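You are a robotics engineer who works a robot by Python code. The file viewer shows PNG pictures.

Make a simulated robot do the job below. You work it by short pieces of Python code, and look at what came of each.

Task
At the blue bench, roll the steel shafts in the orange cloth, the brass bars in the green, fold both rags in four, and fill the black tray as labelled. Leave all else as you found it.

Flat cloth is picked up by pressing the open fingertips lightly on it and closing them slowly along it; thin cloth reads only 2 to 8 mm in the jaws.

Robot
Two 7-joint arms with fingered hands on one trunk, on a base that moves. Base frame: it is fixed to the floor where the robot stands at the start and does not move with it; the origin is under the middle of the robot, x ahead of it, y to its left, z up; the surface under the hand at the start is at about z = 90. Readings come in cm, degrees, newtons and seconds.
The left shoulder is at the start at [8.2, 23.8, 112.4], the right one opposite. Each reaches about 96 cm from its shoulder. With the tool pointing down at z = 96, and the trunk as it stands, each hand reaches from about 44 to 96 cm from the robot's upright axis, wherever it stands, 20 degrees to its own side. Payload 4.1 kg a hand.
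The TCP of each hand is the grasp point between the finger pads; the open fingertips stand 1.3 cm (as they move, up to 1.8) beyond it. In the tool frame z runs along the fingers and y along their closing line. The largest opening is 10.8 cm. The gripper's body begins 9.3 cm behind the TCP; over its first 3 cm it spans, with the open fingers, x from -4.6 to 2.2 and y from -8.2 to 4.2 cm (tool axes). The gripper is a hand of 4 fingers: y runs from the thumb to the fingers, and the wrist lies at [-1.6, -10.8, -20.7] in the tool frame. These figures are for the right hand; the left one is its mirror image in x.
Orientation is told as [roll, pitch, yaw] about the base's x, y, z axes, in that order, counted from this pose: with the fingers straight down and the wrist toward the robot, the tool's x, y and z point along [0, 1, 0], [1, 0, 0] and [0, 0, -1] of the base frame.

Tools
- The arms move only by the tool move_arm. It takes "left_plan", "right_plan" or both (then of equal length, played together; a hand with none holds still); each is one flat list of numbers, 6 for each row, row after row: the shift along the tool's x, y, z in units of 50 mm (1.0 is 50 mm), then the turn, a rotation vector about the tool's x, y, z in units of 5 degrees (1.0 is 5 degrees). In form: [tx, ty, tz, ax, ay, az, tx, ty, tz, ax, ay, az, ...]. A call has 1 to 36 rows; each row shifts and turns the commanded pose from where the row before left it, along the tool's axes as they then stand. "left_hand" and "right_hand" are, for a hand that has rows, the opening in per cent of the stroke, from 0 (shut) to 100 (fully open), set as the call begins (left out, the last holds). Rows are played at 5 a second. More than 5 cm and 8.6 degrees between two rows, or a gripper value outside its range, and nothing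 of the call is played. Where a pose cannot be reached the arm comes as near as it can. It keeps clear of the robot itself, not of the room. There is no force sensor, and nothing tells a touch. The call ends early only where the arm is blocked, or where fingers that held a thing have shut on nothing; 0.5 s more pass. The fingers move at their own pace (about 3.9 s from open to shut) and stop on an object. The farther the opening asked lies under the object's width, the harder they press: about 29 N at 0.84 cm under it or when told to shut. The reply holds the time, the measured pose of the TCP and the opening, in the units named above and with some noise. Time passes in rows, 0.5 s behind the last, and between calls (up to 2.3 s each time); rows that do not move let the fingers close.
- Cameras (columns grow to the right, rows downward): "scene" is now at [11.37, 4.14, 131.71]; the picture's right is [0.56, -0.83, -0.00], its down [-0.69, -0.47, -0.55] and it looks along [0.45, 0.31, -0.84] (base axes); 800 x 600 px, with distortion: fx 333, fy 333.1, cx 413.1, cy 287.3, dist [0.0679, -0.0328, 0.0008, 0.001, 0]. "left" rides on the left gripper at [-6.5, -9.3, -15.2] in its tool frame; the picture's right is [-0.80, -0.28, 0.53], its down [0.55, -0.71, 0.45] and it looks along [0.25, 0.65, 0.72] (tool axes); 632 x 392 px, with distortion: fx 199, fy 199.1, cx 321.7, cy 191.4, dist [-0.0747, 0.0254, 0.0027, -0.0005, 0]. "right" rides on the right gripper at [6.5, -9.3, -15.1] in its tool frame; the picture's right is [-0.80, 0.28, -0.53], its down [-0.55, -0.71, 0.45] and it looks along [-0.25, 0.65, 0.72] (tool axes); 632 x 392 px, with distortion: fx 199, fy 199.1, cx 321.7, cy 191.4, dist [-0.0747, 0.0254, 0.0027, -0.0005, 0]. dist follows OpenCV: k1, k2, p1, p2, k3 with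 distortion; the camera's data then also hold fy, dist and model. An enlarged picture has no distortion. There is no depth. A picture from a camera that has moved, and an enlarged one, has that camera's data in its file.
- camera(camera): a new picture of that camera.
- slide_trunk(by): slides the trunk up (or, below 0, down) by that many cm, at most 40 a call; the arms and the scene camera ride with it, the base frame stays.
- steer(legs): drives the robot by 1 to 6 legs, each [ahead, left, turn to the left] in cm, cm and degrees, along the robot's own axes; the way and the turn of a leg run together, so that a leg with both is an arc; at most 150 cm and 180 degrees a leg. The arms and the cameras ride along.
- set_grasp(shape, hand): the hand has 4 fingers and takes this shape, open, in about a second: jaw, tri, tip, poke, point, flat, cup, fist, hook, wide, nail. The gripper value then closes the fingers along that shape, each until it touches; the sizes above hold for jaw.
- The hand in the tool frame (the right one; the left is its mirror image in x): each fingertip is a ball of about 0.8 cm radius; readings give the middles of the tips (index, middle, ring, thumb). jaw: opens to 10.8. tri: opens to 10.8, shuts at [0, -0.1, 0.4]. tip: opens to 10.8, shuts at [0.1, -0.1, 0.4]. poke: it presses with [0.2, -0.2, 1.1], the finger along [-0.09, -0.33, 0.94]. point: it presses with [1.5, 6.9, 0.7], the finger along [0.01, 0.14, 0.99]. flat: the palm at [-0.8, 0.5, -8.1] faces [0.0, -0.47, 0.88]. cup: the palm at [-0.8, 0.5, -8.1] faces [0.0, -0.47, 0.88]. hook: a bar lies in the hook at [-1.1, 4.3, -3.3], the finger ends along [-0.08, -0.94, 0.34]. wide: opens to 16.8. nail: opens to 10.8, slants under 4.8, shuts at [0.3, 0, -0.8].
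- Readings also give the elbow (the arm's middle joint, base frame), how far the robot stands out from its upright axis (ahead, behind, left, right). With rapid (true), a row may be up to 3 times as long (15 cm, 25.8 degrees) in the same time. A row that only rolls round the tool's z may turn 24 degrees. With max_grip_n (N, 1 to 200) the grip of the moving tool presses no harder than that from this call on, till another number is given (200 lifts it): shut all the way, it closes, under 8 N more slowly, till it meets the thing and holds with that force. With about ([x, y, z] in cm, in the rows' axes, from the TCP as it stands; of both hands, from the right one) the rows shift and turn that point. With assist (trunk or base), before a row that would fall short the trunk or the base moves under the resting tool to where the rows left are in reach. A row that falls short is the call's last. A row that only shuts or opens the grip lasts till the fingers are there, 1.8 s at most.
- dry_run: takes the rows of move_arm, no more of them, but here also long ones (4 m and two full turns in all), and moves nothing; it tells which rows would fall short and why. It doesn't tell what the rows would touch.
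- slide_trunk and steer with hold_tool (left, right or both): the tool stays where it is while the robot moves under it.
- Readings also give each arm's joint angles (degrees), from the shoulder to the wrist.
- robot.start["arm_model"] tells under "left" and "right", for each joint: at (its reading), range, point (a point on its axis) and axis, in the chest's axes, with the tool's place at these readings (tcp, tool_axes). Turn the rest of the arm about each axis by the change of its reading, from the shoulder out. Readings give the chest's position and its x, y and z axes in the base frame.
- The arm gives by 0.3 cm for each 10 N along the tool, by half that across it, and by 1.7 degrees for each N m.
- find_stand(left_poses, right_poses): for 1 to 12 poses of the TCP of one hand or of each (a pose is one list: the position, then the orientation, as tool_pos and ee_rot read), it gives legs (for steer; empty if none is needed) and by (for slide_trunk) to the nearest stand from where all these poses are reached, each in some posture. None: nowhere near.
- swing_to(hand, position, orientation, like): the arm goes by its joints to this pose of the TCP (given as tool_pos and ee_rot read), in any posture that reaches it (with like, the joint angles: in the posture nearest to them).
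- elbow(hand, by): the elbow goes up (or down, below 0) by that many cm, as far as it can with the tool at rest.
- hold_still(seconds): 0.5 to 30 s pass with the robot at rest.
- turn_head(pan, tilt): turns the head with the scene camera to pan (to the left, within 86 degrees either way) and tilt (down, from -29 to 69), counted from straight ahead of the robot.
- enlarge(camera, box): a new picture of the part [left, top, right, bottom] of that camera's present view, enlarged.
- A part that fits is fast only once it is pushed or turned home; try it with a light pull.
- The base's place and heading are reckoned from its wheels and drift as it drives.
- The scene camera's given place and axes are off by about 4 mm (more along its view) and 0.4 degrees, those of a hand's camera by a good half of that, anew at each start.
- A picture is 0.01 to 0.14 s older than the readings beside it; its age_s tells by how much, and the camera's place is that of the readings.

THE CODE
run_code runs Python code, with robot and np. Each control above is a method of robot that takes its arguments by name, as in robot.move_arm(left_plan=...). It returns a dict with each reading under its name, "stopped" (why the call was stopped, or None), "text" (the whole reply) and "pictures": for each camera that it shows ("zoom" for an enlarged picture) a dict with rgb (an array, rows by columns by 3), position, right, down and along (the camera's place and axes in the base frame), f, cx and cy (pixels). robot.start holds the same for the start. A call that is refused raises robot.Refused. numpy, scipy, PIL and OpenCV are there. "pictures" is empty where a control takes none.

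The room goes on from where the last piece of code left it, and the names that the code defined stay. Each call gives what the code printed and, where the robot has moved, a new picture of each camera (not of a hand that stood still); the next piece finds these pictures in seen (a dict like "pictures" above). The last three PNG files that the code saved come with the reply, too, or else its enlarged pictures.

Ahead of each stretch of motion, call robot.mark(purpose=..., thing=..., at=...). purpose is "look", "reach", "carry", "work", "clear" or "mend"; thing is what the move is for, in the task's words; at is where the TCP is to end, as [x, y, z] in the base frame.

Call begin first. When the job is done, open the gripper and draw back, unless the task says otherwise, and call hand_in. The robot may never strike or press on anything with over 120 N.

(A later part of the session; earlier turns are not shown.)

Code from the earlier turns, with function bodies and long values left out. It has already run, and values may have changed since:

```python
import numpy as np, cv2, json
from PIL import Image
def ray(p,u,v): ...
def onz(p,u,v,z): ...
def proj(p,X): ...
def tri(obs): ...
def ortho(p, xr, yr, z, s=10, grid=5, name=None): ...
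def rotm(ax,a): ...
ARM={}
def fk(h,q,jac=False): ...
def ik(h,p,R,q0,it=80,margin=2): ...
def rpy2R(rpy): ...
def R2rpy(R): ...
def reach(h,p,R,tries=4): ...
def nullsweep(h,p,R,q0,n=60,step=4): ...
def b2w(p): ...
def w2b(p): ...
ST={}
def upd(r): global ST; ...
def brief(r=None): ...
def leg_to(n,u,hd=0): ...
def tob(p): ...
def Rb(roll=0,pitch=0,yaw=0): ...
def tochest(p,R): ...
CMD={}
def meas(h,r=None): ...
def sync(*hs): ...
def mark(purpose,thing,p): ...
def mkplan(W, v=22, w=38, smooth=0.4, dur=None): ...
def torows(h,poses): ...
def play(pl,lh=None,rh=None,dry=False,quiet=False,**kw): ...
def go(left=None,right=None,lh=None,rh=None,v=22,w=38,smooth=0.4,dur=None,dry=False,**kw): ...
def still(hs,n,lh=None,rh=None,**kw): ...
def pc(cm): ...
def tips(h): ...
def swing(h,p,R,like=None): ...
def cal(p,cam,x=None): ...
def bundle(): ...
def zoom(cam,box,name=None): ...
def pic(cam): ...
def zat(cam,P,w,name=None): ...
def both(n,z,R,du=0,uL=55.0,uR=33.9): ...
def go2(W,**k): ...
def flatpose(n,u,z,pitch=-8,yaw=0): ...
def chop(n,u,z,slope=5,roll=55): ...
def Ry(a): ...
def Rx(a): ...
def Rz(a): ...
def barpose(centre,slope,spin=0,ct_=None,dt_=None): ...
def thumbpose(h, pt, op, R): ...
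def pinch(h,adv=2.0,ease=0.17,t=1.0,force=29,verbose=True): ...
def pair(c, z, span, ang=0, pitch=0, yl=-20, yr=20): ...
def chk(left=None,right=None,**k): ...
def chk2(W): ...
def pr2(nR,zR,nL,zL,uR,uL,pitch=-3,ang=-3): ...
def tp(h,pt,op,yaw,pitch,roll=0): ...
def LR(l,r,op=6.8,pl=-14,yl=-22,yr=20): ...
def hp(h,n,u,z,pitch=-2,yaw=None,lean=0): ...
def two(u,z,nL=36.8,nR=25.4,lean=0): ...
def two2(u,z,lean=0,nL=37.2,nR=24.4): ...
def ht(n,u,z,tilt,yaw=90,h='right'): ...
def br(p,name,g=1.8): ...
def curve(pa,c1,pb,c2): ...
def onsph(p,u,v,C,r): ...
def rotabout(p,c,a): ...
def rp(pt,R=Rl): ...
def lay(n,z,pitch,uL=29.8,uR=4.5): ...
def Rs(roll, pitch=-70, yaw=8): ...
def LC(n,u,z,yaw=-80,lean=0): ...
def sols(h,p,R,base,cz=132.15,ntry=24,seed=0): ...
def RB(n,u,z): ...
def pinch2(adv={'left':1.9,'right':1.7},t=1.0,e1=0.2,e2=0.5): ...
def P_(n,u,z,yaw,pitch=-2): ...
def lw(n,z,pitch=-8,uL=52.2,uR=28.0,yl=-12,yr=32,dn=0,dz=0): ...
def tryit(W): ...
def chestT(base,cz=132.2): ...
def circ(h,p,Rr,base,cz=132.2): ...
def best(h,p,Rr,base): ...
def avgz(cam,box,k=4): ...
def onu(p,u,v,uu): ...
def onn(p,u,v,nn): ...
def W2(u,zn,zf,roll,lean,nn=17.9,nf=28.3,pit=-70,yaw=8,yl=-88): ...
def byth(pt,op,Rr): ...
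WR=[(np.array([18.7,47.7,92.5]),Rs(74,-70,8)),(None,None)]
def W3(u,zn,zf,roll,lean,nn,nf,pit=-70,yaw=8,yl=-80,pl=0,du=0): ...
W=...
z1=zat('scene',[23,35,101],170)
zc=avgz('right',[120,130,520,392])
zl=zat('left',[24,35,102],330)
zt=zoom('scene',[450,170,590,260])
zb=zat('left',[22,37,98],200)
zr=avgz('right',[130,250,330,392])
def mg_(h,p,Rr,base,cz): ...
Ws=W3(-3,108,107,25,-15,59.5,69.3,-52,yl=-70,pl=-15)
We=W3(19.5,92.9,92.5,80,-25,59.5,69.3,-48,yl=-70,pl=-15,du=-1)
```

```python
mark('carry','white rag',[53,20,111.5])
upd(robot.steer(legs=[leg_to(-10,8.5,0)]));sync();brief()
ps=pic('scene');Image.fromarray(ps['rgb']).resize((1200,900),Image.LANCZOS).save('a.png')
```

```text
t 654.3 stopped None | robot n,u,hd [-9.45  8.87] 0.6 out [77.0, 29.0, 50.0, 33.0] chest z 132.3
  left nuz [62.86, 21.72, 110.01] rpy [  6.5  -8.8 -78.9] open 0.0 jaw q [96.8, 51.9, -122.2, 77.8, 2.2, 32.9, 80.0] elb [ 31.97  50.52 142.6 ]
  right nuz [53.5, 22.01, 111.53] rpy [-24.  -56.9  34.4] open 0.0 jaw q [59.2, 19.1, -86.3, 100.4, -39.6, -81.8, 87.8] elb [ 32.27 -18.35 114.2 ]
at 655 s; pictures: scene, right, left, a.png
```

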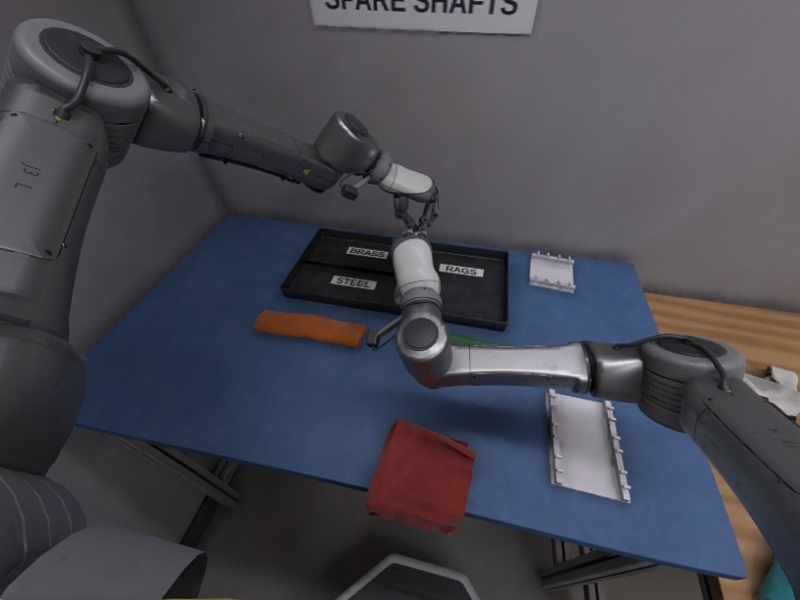

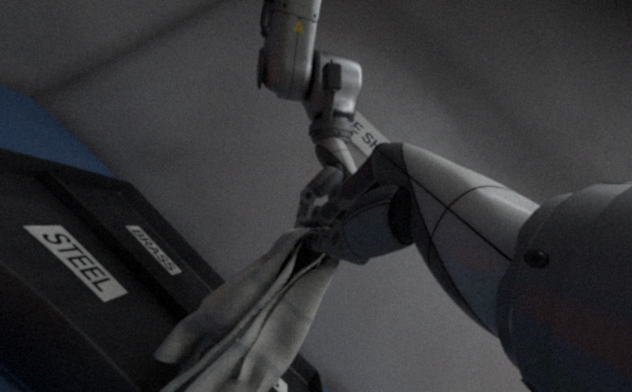

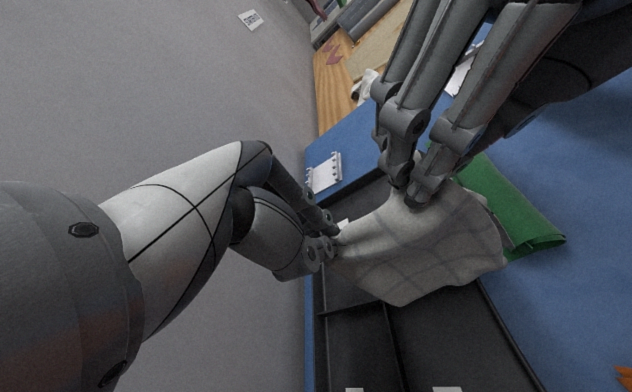

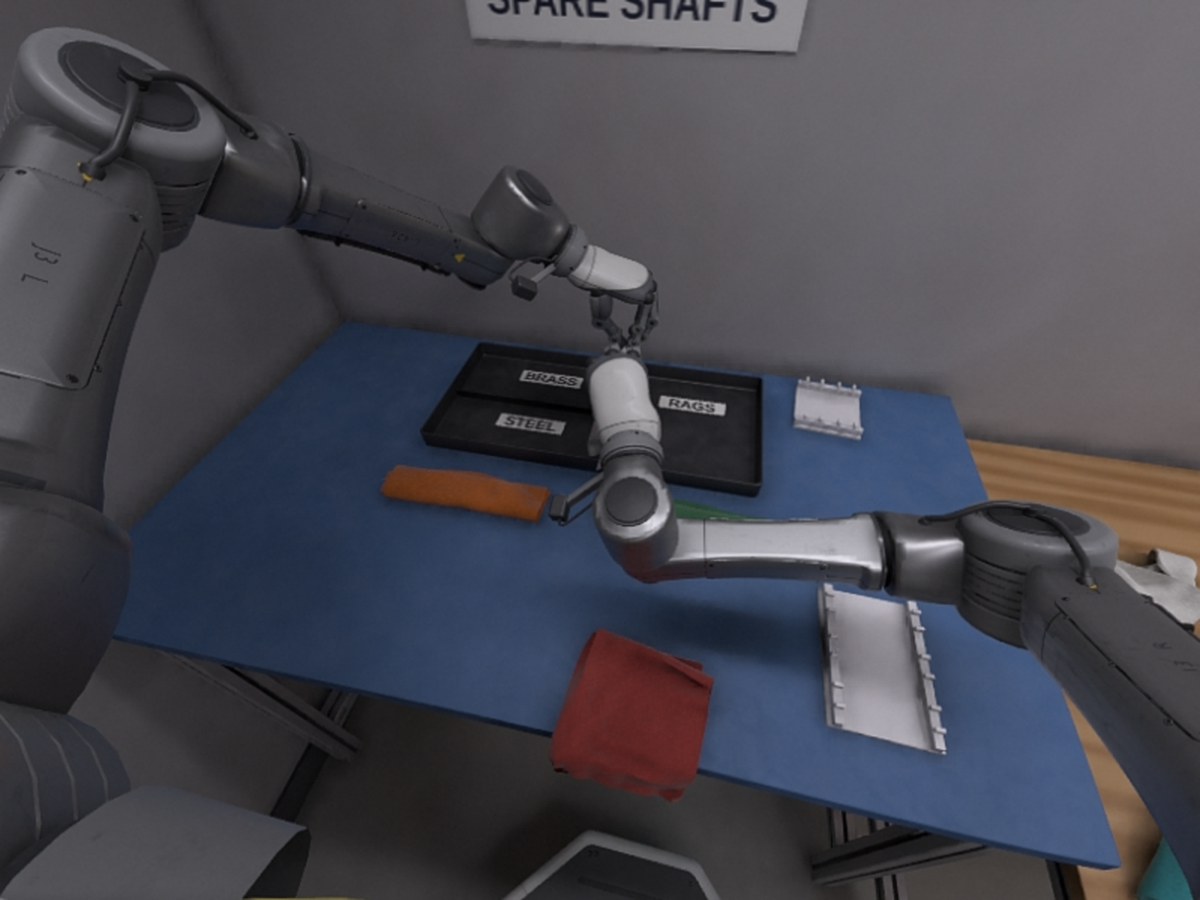

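```python
zt=zoom('scene',[420,225,600,345]);br(zt,'a.png',2.0)
zt2=zoom('scene',[240,215,440,360]);br(zt2,'b.png',2.0)
zred=zoom('scene',[340,405,510,545]);br(zred,'c.png',1.8)
```

```text
at 657 s; pictures: a.png, b.png, c.png
```

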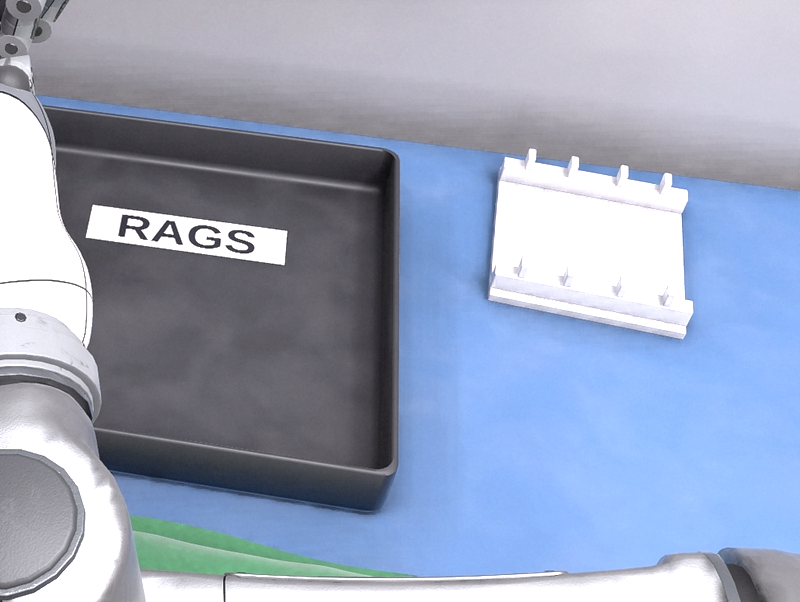

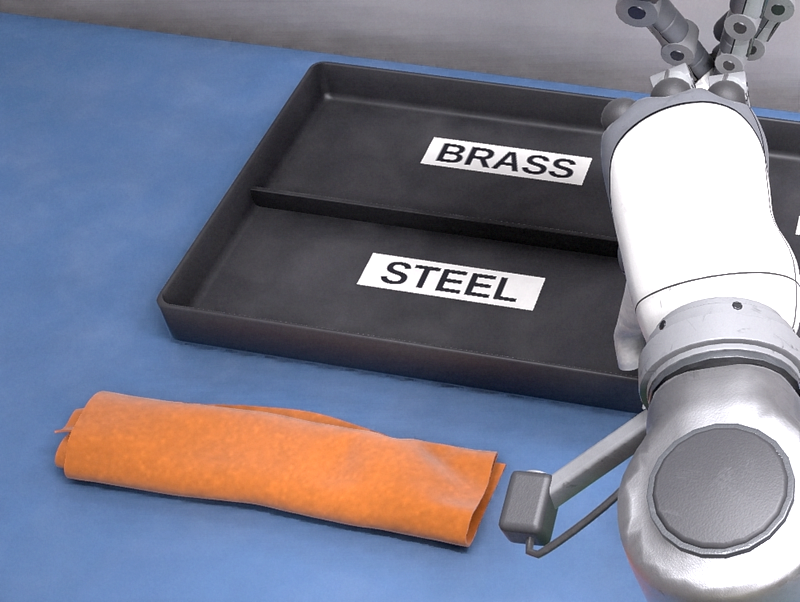

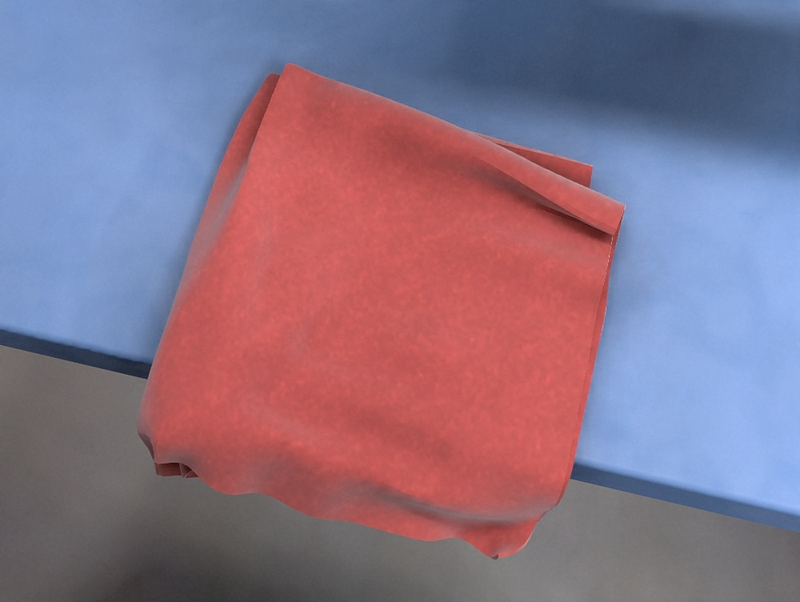

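```python
print('foot',[onz(zt,*q,89.9).round(1).tolist() for q in[(115,473),(250,493),(370,512)]],[onz(zt2,*q,89.9).round(1).tolist() for q in[(180,340),(400,374),(635,411)]])
print('rim',[onz(zt,*q,93.3).round(1).tolist() for q in[(100,432),(380,473),(394,455),(396,160),(385,150),(45,107)]],[onz(zt2,*q,93.3).round(1).tolist() for q in[(162,303),(630,375),(318,64),(600,99)]])
print('rack',[onz(zt,*q,89.9).round(1).tolist() for q in[(490,300),(685,338)]])
print('red',[onz(zred,*q,90.6).round(1).tolist() for q in[(287,65),(625,206),(592,165),(500,558),(157,472)]],'edge',[onz(zred,*q,89.9).round(1).tolist() for q in[(5,331),(150,364),(580,464),(795,514)]])
def T3(u,zn,dz,roll,lean,du=0,pit=-52): return W3(u,zn,zn-dz,roll,lean,61,70.6,pit,yaw=6,yl=-72,pl=-14,du=du)
WA=[W3(8,111.5,110,15,-5,59.5,69,-55,yl=-74,pl=-12),T3(-3,110,1.4,15,-8),T3(-4,106.8,1.3,20,-10)]
WB=[T3(2,106.2,1.2,30,-14),T3(7,104,1.1,45,-18),T3(11,100.6,0.9,58,-21,-0.3),T3(14.5,96.6,0.7,70,-24,-0.6,-50),T3(17.5,94.0,0.6,77,-25,-0.9,-49),T3(19.3,92.9,0.5,80,-25,-1.0,-48)]
tryit(WA);tryit(WA+WB)
for h,k in(('left',0),('right',1)):
    p,Rr=WB[-1][k];print(h,np.round(np.array(ST[h+'_fingertips'])@Rr.T+p,1).tolist())
```

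```text
foot [[54.0, 13.8, 89.9], [54.2, 6.6, 89.9], [54.3, 0.5, 89.9]] [[53.5, 54.9, 89.9], [53.8, 40.2, 89.9], [54.1, 25.2, 89.9]]
rim [[53.8, 14.7, 93.3], [54.1, 0.6, 93.3], [55.5, -0.1, 93.3], [78.9, 0.3, 93.3], [79.7, 1.0, 93.3], [79.4, 22.3, 93.3]] [[53.5, 55.1, 93.3], [54.0, 25.4, 93.3], [78.7, 55.5, 93.3], [79.1, 33.9, 93.3]]
rack [[71.4, -5.9, 89.9], [70.6, -16.8, 89.9]]
red [[29.0, 18.9, 90.6], [26.4, 4.4, 90.6], [27.7, 5.8, 90.6], [14.0, 7.6, 90.6], [13.8, 19.9, 90.6]] edge [[17.1, 27.0, 89.9], [17.2, 21.3, 89.9], [17.4, 5.1, 89.9], [17.6, -2.5, 89.9]]
ok
ok
left [[69.9, 18.0, 92.0], [71.7, 18.5, 92.1], [73.2, 19.0, 92.7], [70.4, 19.4, 91.5]]
right [[60.6, 20.0, 91.8], [62.0, 19.6, 93.2], [62.9, 19.1, 94.8], [61.2, 18.7, 92.4]]
at 657 s; pictures: scene
```

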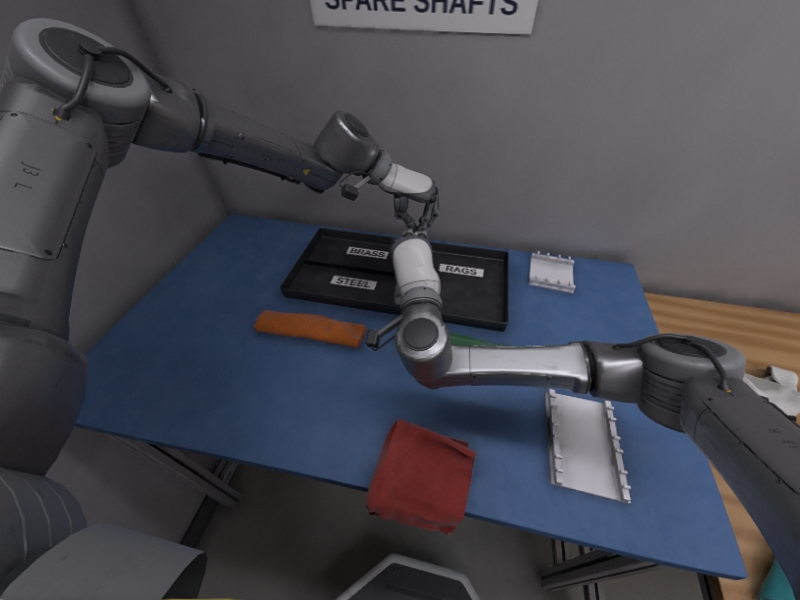

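```python
WA=[W3(8,111.3,109.9,15,-5,59.5,69,-55,yl=-74,pl=-12),T3(-3.5,109.6,1.4,20,-10)]
chk2(WA)
mark('carry','white rag',WA[-1][1][0])
go2(WA,v=14,smooth=0.6)
ps=pic('scene');z1=zat('scene',[64,-3,100],150);br(z1,'a.png',1.6)
zc=avgz('right',[90,170,450,392]);br(zc,'b.png',2.2)
zl=zat('left',[66,-3,101],300);br(zl,'c.png',1.4)
```

```text
left t 660.7 at [70.66, -3.53, 108.25] err [0.06, -0.03, 0.05] [0.0, -0.2, -0.1] open 0.0 elb [ 37.54  30.94 134.9 ] q [93, 19, -118, 49, 12, 24, 86]
right t 660.7 at [61.01, -3.54, 109.55] err [0.01, -0.04, -0.05] [0.1, -0.2, -0.1] open 0.0 elb [ 25.49 -40.54 122.7 ] q [55, 56, -83, 108, -39, -53, 101]
at 662 s; pictures: scene, right, left, a.png, b.png, c.png
```

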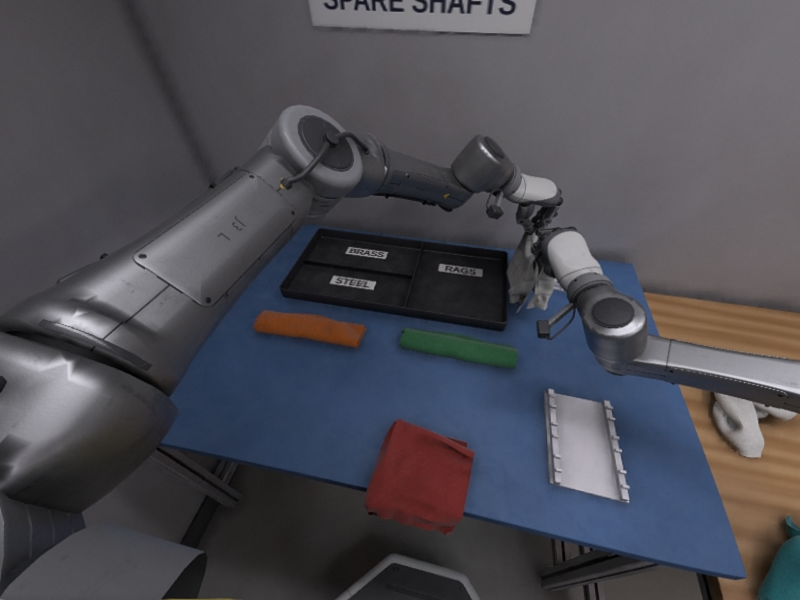

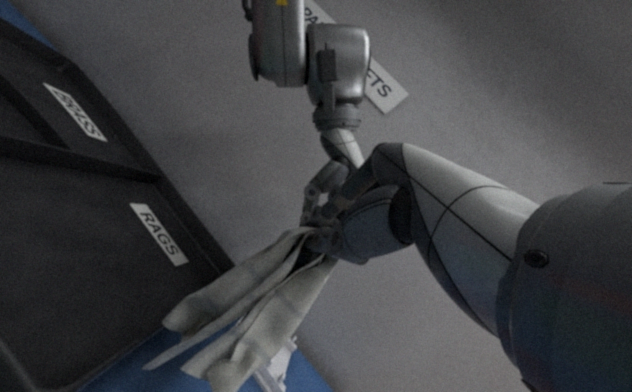

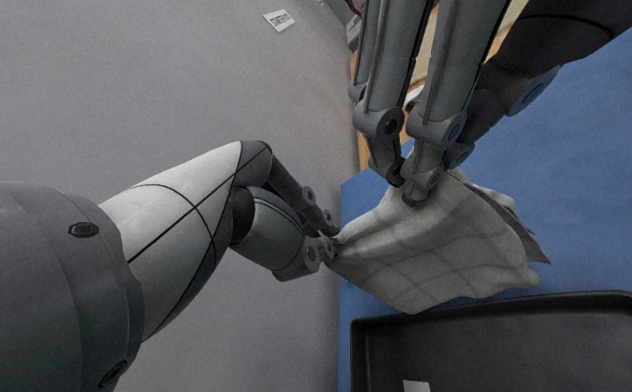

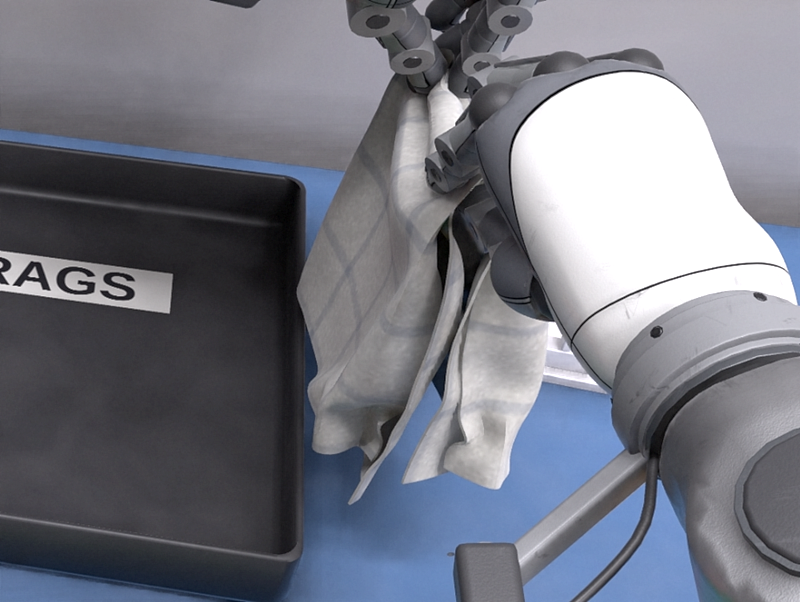

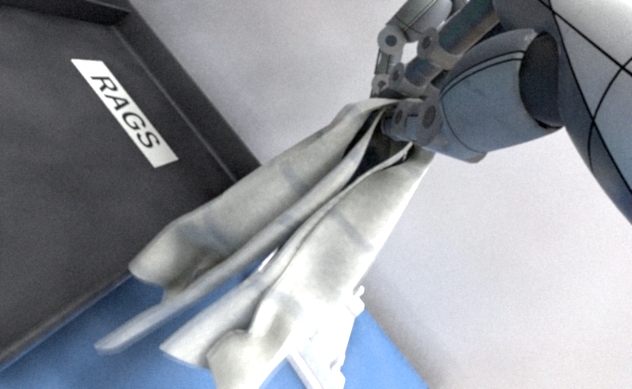

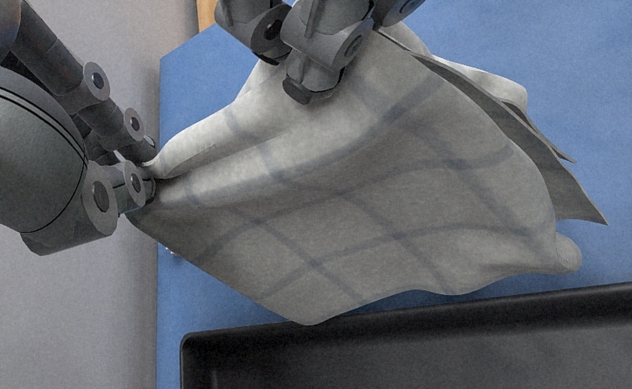

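```python
print('outer+ bulge',tri([(z1,316,449),(zc,130,270),(zl,578,268)]))
print('inner+',tri([(z1,351,503),(zc,97,347),(zl,607,223)]))
print('inner-',tri([(z1,403,483),(zc,161,347),(zl,575,161)]))
print('outer-',tri([(z1,447,465),(zc,210,355)]))
print('far+',tri([(z1,298,290),(zl,307,325)]))
print('far top',tri([(z1,397,78),(zl,127,213)]))
print('mid+',tri([(z1,310,390),(zl,455,294)]))
```

```text
outer+ bulge (array([58.89, -0.33, 95.19]), [0.1, 0.1, 0.14])
inner+ (array([57.25, -2.07, 93.98]), [0.07, 0.02, 0.09])
inner- (array([56.99, -3.78, 96.1 ]), [0.05, 0.02, 0.04])
outer- (array([57.94, -5.5 , 96.58]), [0.03, 0.03])
far+ (array([70.83,  0.45, 93.58]), [0.09, 0.09])
far top (array([ 72.34,  -1.68, 106.  ]), [0.38, 0.38])
mid+ (array([63.2 , -0.06, 94.5 ]), [0.11, 0.11])
at 662 s; pictures: none, as the robot has not moved
```

```python
def T3(u,zn,dz,roll,lean,du=0,pit=-52,n0=61): return W3(u,zn,zn-dz,roll,lean,n0,n0+9.6,pit,yaw=6,yl=-72,pl=-14,du=du)
WB=[T3(-4.5,109.2,1.3,22,-20),T3(-4.4,106.8,1.2,24,-22),T3(2,106.0,1.1,32,-23,0,-50,61.4),T3(7,103.8,1.0,40,-24,0,-47,61.8),T3(11,100.4,0.8,45,-25,-0.2,-44,62.1),T3(14.5,96.5,0.6,48,-25,-0.4,-42,62.3),T3(17.3,94.0,0.5,50,-25,-0.6,-40,62.4),T3(19.0,92.8,0.4,50,-25,-0.8,-40,62.4)]
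chk2(WB)
p,Rr=WB[-1][1]
print(np.round(np.array([[0,-4.6,-6.3],[0,-5.5,-8],[2.2,-8.2,-9.3],[2.2,-8.2,-12.3],[6.5,-9.3,-15.1]])@Rr.T+p,1))
mark('carry','white rag',WB[-1][1][0])
go2(WB,v=[6,6,9,9,9,9,7,5],smooth=0.4)
ps=pic('scene');z1=zat('scene',[66,12,91],130);br(z1,'a.png',1.6)
zc=avgz('right',[90,170,450,392]);br(zc,'b.png',2.2)
zl=zat('left',[66,12,92],260);br(zl,'c.png',1.4)
```

```text
left hand would fall short: row 10 (row 10: joint 3 at its end (1 is at the shoulder); short by 1.5 cm and 0.0 degrees; the last pose is in reach with the trunk moved by -5.0 cm; with assist the robot looks for a place from which the rows are in reach)
left fingertips at the last pose, as now bent (base frame): [[62.6, 38.5, 92.0], [64.2, 39.5, 92.1], [65.5, 40.5, 92.7], [62.7, 40.0, 91.5]]
right fingertips at the last pose, as now bent (base frame): [[53.4, 37.8, 92.1], [54.8, 37.1, 92.9], [56.0, 35.9, 94.0], [53.8, 36.4, 92.1]]
Traceback (most recent call last):
  File "code258", line 3, in <module>
    chk2(WB)
    ~~~~^^^^
  File "code97", line 7, in chk2
    def chk2(W): chk(left=[w[0] for w in W],right=[w[1] for w in W])
                 ~~~^^^^^^^^^^^^^^^^^^^^^^^^^^^^^^^^^^^^^^^^^^^^^^^^
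  File "code97", line 6, in chk
    if 'every row is in reach' not in r['text']: print(r['text']);raise RuntimeError('not in reach')
                                                                  ^^^^^^^^^^^^^^^^^^^^^^^^^^^^^^^^^^
RuntimeError: not in reach
at 662 s; pictures: scene
```

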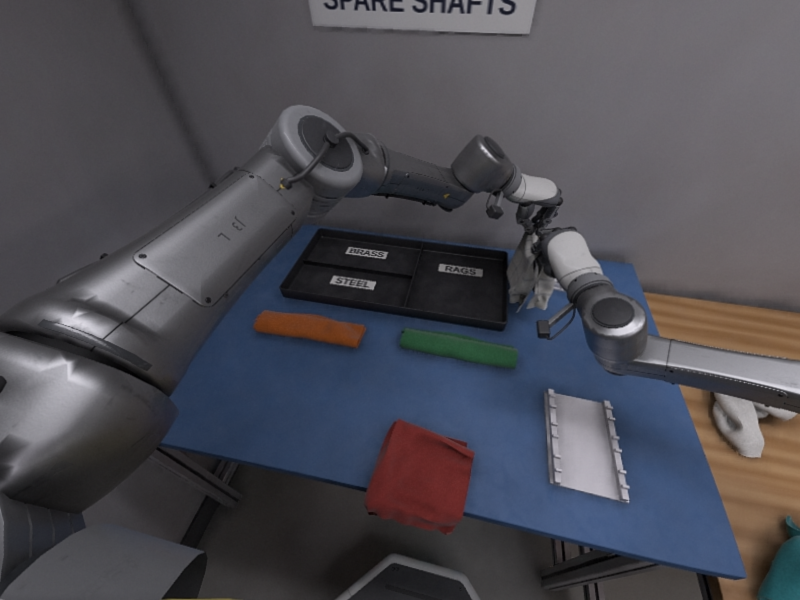

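```python
def T3(u,zn,dz,roll,lean,du=0,pit=-52,n0=61,pl=-14,yl=-72): return W3(u,zn,zn-dz,roll,lean,n0,n0+9.6,pit,yaw=6,yl=yl,pl=pl,du=du)
WB=[T3(-4.5,109.2,1.3,22,-20),T3(-4.4,106.8,1.2,24,-22),T3(2,106.0,1.1,32,-23,0,-50,61.3,-16,-71),T3(7,103.8,1.0,40,-24,0,-47,61.6,-18,-70),T3(11,100.4,0.8,45,-25,-0.2,-44,61.8,-20,-69),T3(14.5,96.5,0.6,48,-25,-0.4,-42,62,-22,-68),T3(17.3,94.0,0.5,50,-25,-0.6,-40,62,-23,-67),T3(19.0,92.8,0.4,50,-25,-0.8,-39,62,-23,-67)]
chk2(WB)
p,Rr=WB[-1][1]
print(np.round(np.array([[0,-4.6,-6.3],[0,-5.5,-8],[2.2,-8.2,-9.3],[2.2,-8.2,-12.3],[6.5,-9.3,-15.1]])@Rr.T+p,1))
mark('carry','white rag',WB[-1][1][0])
go2(WB,v=[6,6,9,9,9,9,7,5],smooth=0.4)
ps=pic('scene');z1=zat('scene',[66,12,91],130);br(z1,'a.png',1.6)
zc=avgz('right',[90,170,450,392]);br(zc,'b.png',2.2)
zl=zat('left',[66,12,92],260);br(zl,'c.png',1.4)
```

```text
[[56.1 14.8 95.8]
 [54.7 14.  96.8]
 [51.3 13.  95.6]
 [49.4 12.8 98. ]
 [44.4 14.2 97.6]]
left t 667.3 at [71.64, 18.27, 92.52] err [0.04, 0.07, 0.12] [0.0, 0.2, -0.2] open 0.0 elb [ 32.23  42.37 117.1 ] q [61, 28, -93, 35, 15, 45, 48]
right t 667.3 at [61.99, 18.97, 92.9] err [-0.01, -0.03, 0.1] [-0.1, -0.3, -0.1] open 0.0 elb [ 34.15 -21.04 118.6 ] q [66, 25, -99, 78, -25, -35, 84]
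at 667 s; pictures: scene, right, left, a.png, b.png, c.png
```

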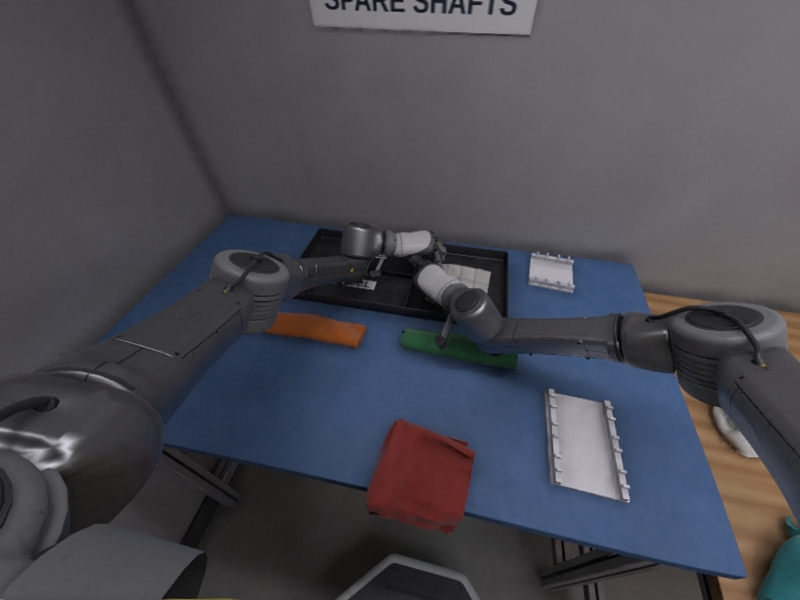

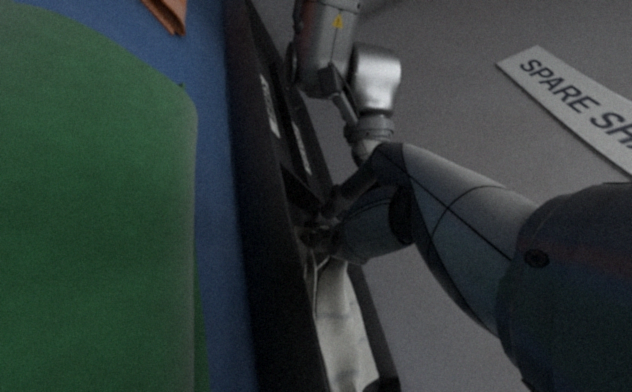

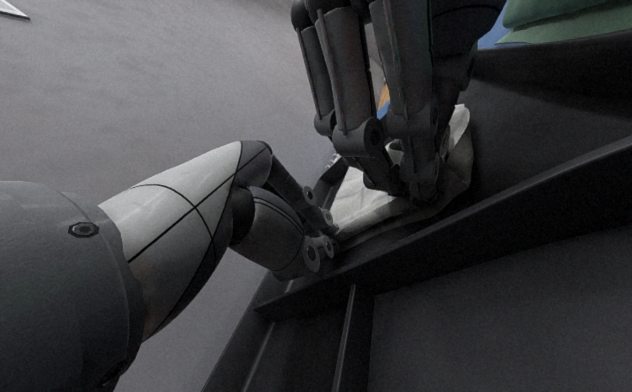

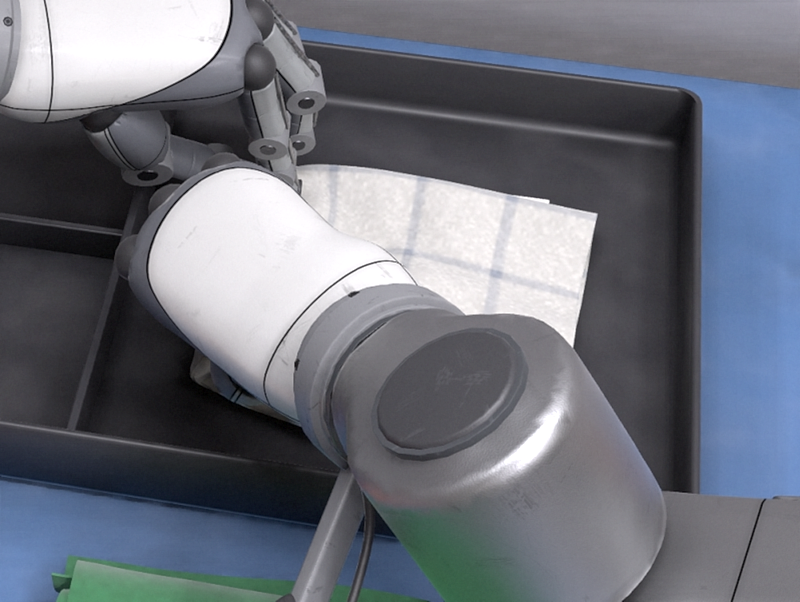

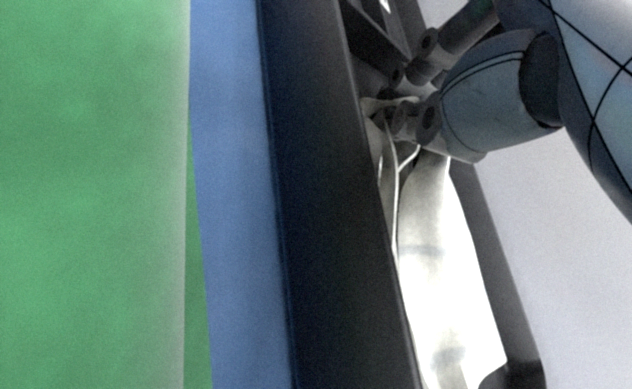

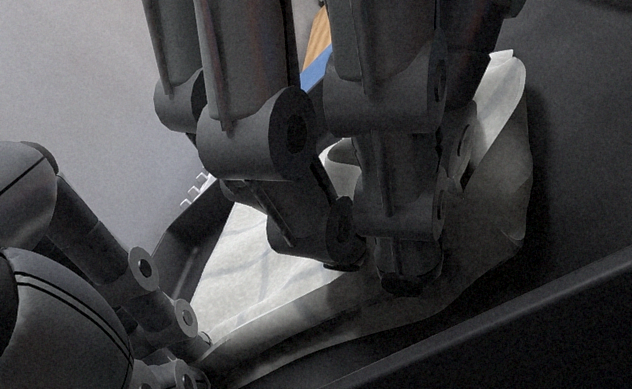

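```python
p,Rr=CMD['right']
WR=[(p+[-0.1,0.3,0.15],Rr),(np.array([58.6,19.2,94.1]),Rs(50,-36,6)),(np.array([56.5,18.5,96.8]),Rs(45,-32,6)),(np.array([53,10,103]),Rs(20,-25,4))]
for w in WR[:3]:
    print(np.round(np.array([[0,-1.7,0.3],[0,-3.8,-3],[0,-5.4,-6.3],[2.2,-8.2,-9.3],[6.5,-9.3,-15.1]])@w[1].T+w[0],1).tolist())
pl_,Rl=CMD['left'];print('left',np.round(np.array([[0,-0.9,0.3],[0,-3,-2.6],[0,-4.6,-6.3],[-2.2,-8.2,-9.3],[-6.5,-9.3,-15.1]])@Rl.T+pl_,1).tolist(),np.round(Rl,2))
chk(right=WR)
mark('clear','white rag',WR[-1][0])
go(right=WR,rh=16,dur=[0.6,1.0,0.6,0.9],smooth=0.3)
ps=pic('scene');z1=zat('scene',[66,12,91],130);br(z1,'a.png',1.6)
pr=pic('right');br(pr,'b.png',2.0)
zl=zat('left',[66,12,92],260);br(zl,'c.png',1.6)
```

```text
[[61.4, 17.9, 92.0], [58.4, 16.0, 93.7], [55.7, 14.5, 95.7], [51.2, 13.3, 95.8], [44.3, 14.5, 97.8]]
[[58.0, 17.8, 93.2], [55.2, 15.9, 95.1], [52.6, 14.4, 97.2], [48.1, 13.2, 97.5], [41.3, 14.4, 99.9]]
[[55.8, 17.2, 95.9], [52.9, 15.4, 97.9], [50.4, 14.0, 100.1], [45.8, 13.1, 100.8], [39.3, 14.7, 103.7]]
left [[71.5, 18.8, 91.7], [70.1, 21.8, 92.9], [68.4, 24.8, 95.1], [64.6, 28.3, 95.1], [58.4, 30.3, 98.4]] [[ 0.91  0.2   0.36]
 [ 0.35 -0.82 -0.45]
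 [ 0.21  0.54 -0.82]]
right t 672.5 at [52.93, 9.99, 103.01] err [-0.07, -0.01, 0.01] [-0.0, -0.0, 0.1] open 1.8 elb [ 33.44 -29.63 124.2 ] q [68, 40, -94, 117, 0, -72, 92]
at 673 s; pictures: scene, right, a.png, b.png, c.png
```

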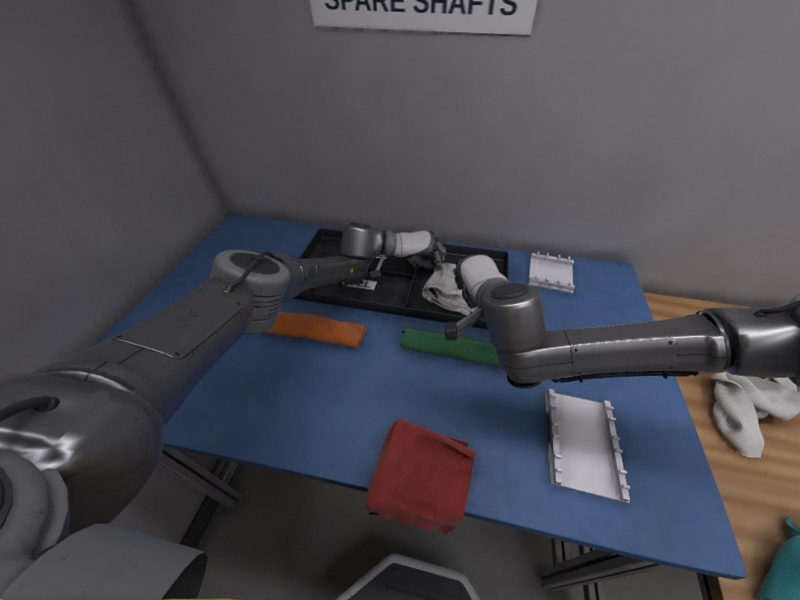

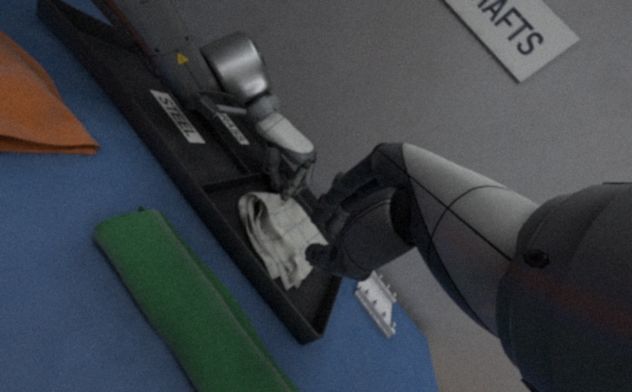

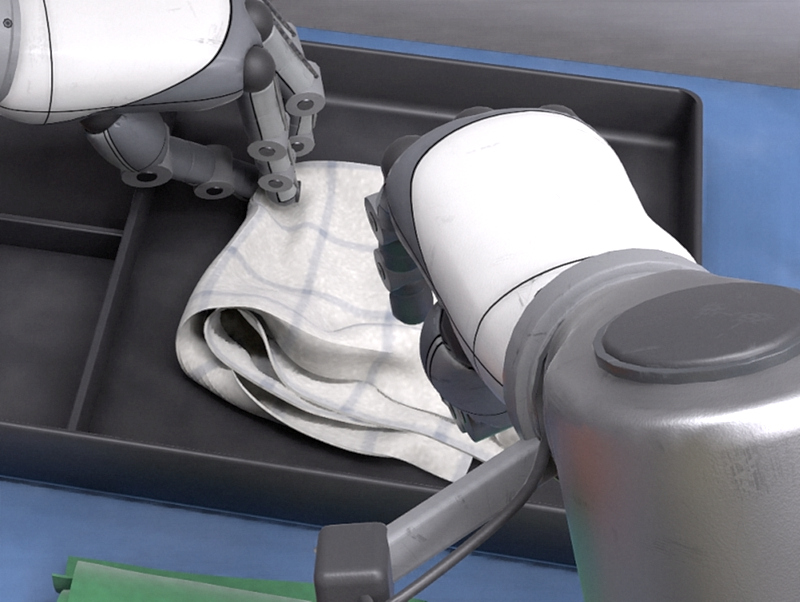

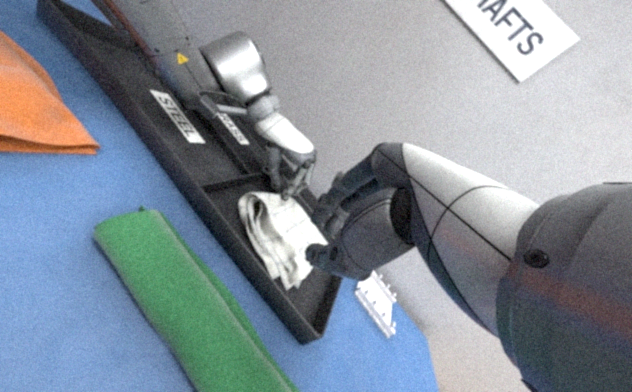

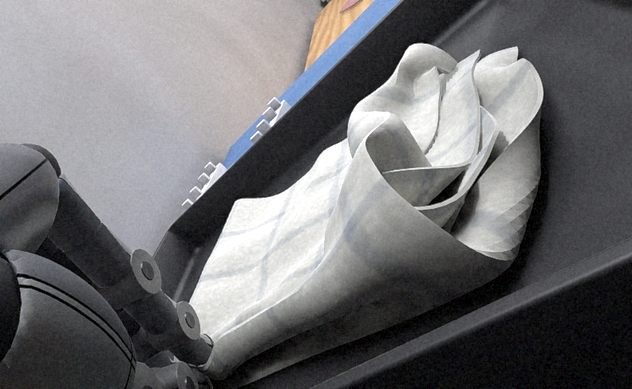

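```python
def LL(n,u,z,yl,lean,pl):
    p,Rl=LC(n,u,z,yl,lean);return p,Ry(pl)@Rl
WL=[LL(71.6,18.3,92.65,-67,-14,-21),LL(71.4,18.9,93.2,-66,-10,-20),LL(70,21,98,-60,-6,-17),LL(62,33,104,-35,0,-10)]
WR=[(np.array([53.2,9,103]),Rz(25)@Ry(-20)@Rb()),(np.array([53.6,8,103]),Rz(35)@Ry(-16)@Rb()),(np.array([54.5,6,103]),Rz(50)@Ry(-10)@Rb()),(np.array([56,2,103]),Rz(75)@Ry(-3)@Rb())]
chk(left=WL,right=WR)
mark('clear','white rag',WL[-1][0])
go(left=WL,right=WR,lh=20,rh=80,dur=[0.7,0.4,0.6,1.0],smooth=0.3)
ps=pic('scene');z1=zat('scene',[66,12,91],110);br(z1,'a.png',1.5)
zr=zat('right',[65,12,91],260);br(zr,'b.png',1.8)
zl=zat('left',[65,12,92],160);br(zl,'c.png',1.5)
```

```text
left t 676.9 at [62.04, 32.98, 103.94] err [0.04, -0.02, -0.06] [0.0, 0.1, 0.1] open 2.21 elb [ 26.4   58.78 140.  ] q [88, 66, -118, 100, 13, -12, 87]
right t 676.9 at [56.0, 1.97, 102.94] err [-0.0, -0.03, -0.06] [0.1, 0.3, 0.1] open 8.64 elb [ 34.25 -25.06 146.9 ] q [107, 42, -141, 97, 44, 18, 55]
at 677 s; pictures: scene, right, left, a.png, b.png, c.png
```

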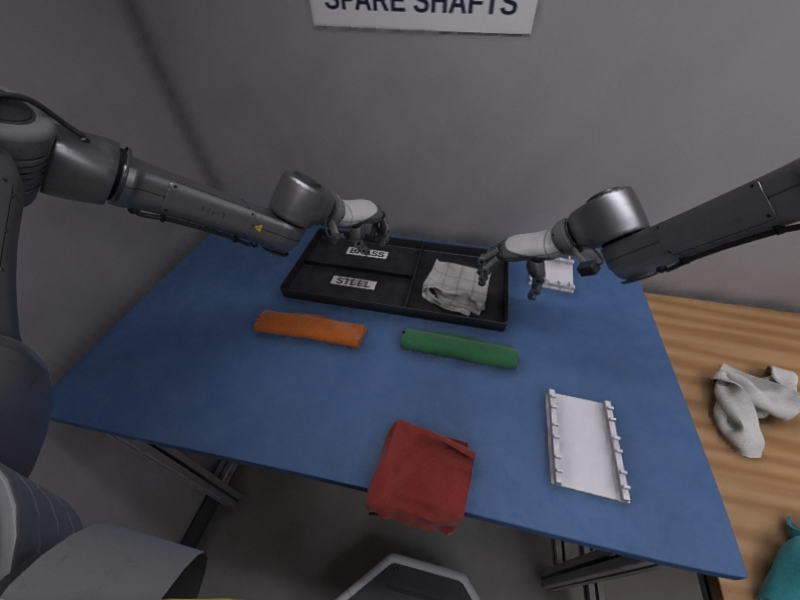

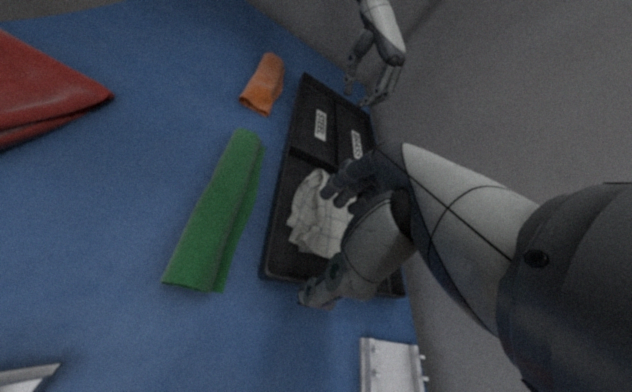

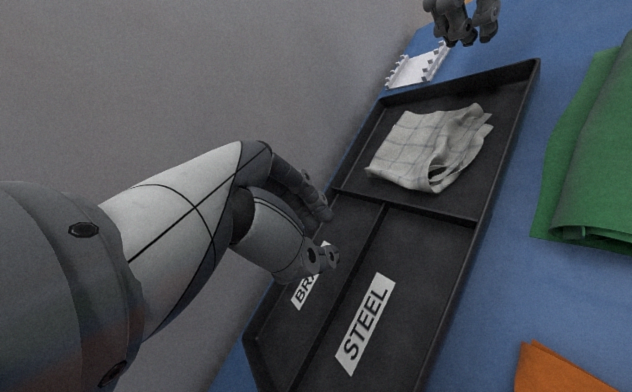

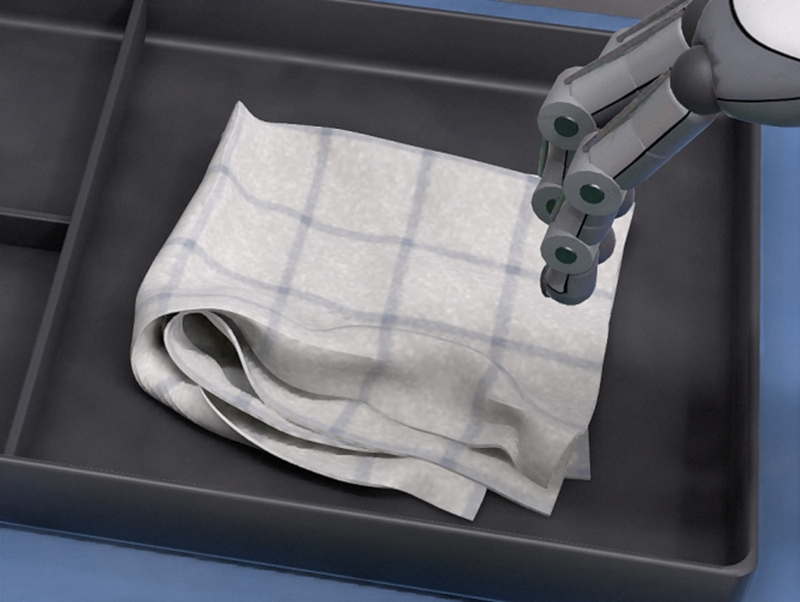

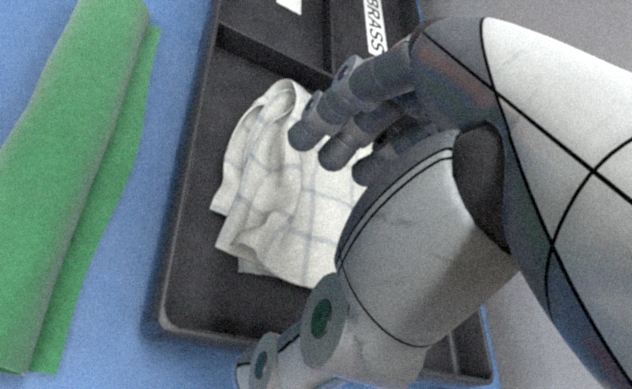

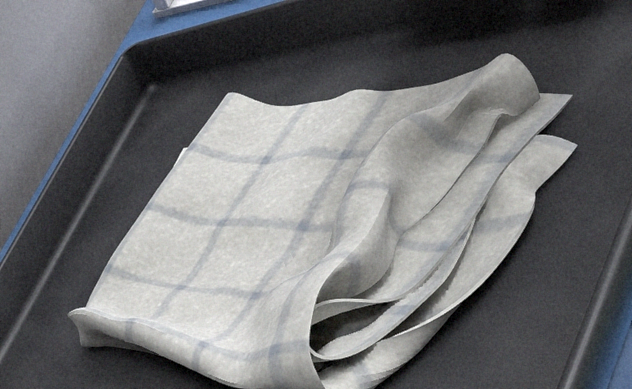

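```python
print('BO',tri([(z1,472,520),(zl,577,145),(zr,211,208)]))
print('TI',tri([(z1,551,515),(zl,572,95),(zr,215,247)]))
print('BI',tri([(z1,590,478),(zr,238,272)]))
print('TO',tri([(z1,548,485),(zl,538,97)]))
print('far spine',tri([(z1,239,100),(zl,70,312)]))
print('far top',onz(zl,230,94,91),'far bot',onz(zl,184,148,90.6))
print('bump',tri([(z1,487,400),(zl,497,113)]),tri([(z1,505,375),(zl,505,56)]))
curve(z1,[(165,313),(200,305),(245,318),(135,350)],zl,[(375,250),(345,262),(322,285),(312,315),(310,350),(322,388)])
curve(z1,[(380,357),(300,335)],zl,[(390,195),(385,230),(370,255),(345,262)])
curve(z1,[(350,326),(420,335)],zl,[(335,250),(345,190),(370,150),(410,115),(450,105)])
```

```text
BO (array([57.18,  8.48, 90.15]), [0.06, 0.09, 0.03])
TI (array([57.98,  5.9 , 90.1 ]), [0.06, 0.12, 0.09])
BI (array([59.9 ,  4.74, 89.93]), [0.08, 0.08])
TO (array([58.94,  6.16, 90.51]), [0.06, 0.06])
far spine (array([73.34, 19.22, 92.93]), [0.09, 0.09])
far top [72.99  3.41 91.  ] far bot [74.47  6.59 90.6 ]
bump (array([59.42,  8.79, 92.98]), [0.44, 0.44]) (array([58.91,  8.35, 94.99]), [0.33, 0.33])
(165, 313) [310. 344.] [61.2 19.8 93.4] [0.0, 0.0]
(200, 305) [314. 309.] [61.4 18.6 93.9] [0.0, 0.0]
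(245, 318) [357. 257.] [60.4 16.9 94.7] [0.0, 0.0]
(135, 350) [322. 388.] [60.9 20.7 91.8] [0.1, 0.1]
(380, 357) [390. 195.] [61.5 12.4 92.6] [0.04, 0.04]
(300, 335) [387. 215.] [60.1 15.  94.5] [0.0, 0.0]
(350, 326) [339. 224.] [63.  13.6 92.4] [0.01, 0.01]
(420, 335) [420. 112.] [60.2 11.1 95.3] [0.0, 0.0]
at 677 s; pictures: none, as the robot has not moved
```

```python
Rr=Rz(88)@Rb()
def PP(n,u,z): return np.array([n,u,z],float),Rr
WR=[(np.array([60.3,12.5,99]),Rz(85)@Rb()),PP(60.5,14.9,96.5),PP(60.3,15.0,91.9),PP(60.3,15.0,91.88),PP(60.3,15.0,95.6),PP(60.0,11.6,96.6),PP(59.9,11.4,91.9),PP(59.9,11.4,91.88),PP(59.9,11.2,96),(np.array([57,3,102]),Rz(78)@Rb())]
chk(right=WR)
mark('work','white rag',WR[2][0])
go(right=WR,rh=56,dur=[1.0,0.4,0.8,0.7,0.45,0.45,0.8,0.7,0.45,0.8],smooth=0.2)
ps=pic('scene');z1=zat('scene',[66,12,91],110);br(z1,'a.png',1.5)
zr=zat('right',[65,12,91],260);br(zr,'b.png',1.8)
zl=zat('left',[65,12,92],160);br(zl,'c.png',1.5)
```

```text
right t 684.2 at [57.01, 2.92, 101.96] err [0.01, -0.08, -0.04] [-0.0, -0.1, 0.1] open 6.02 elb [ 35.01 -26.98 141.8 ] q [98, 43, -129, 84, -1, 24, 91]
at 684 s; pictures: scene, right, a.png, b.png, c.png
```

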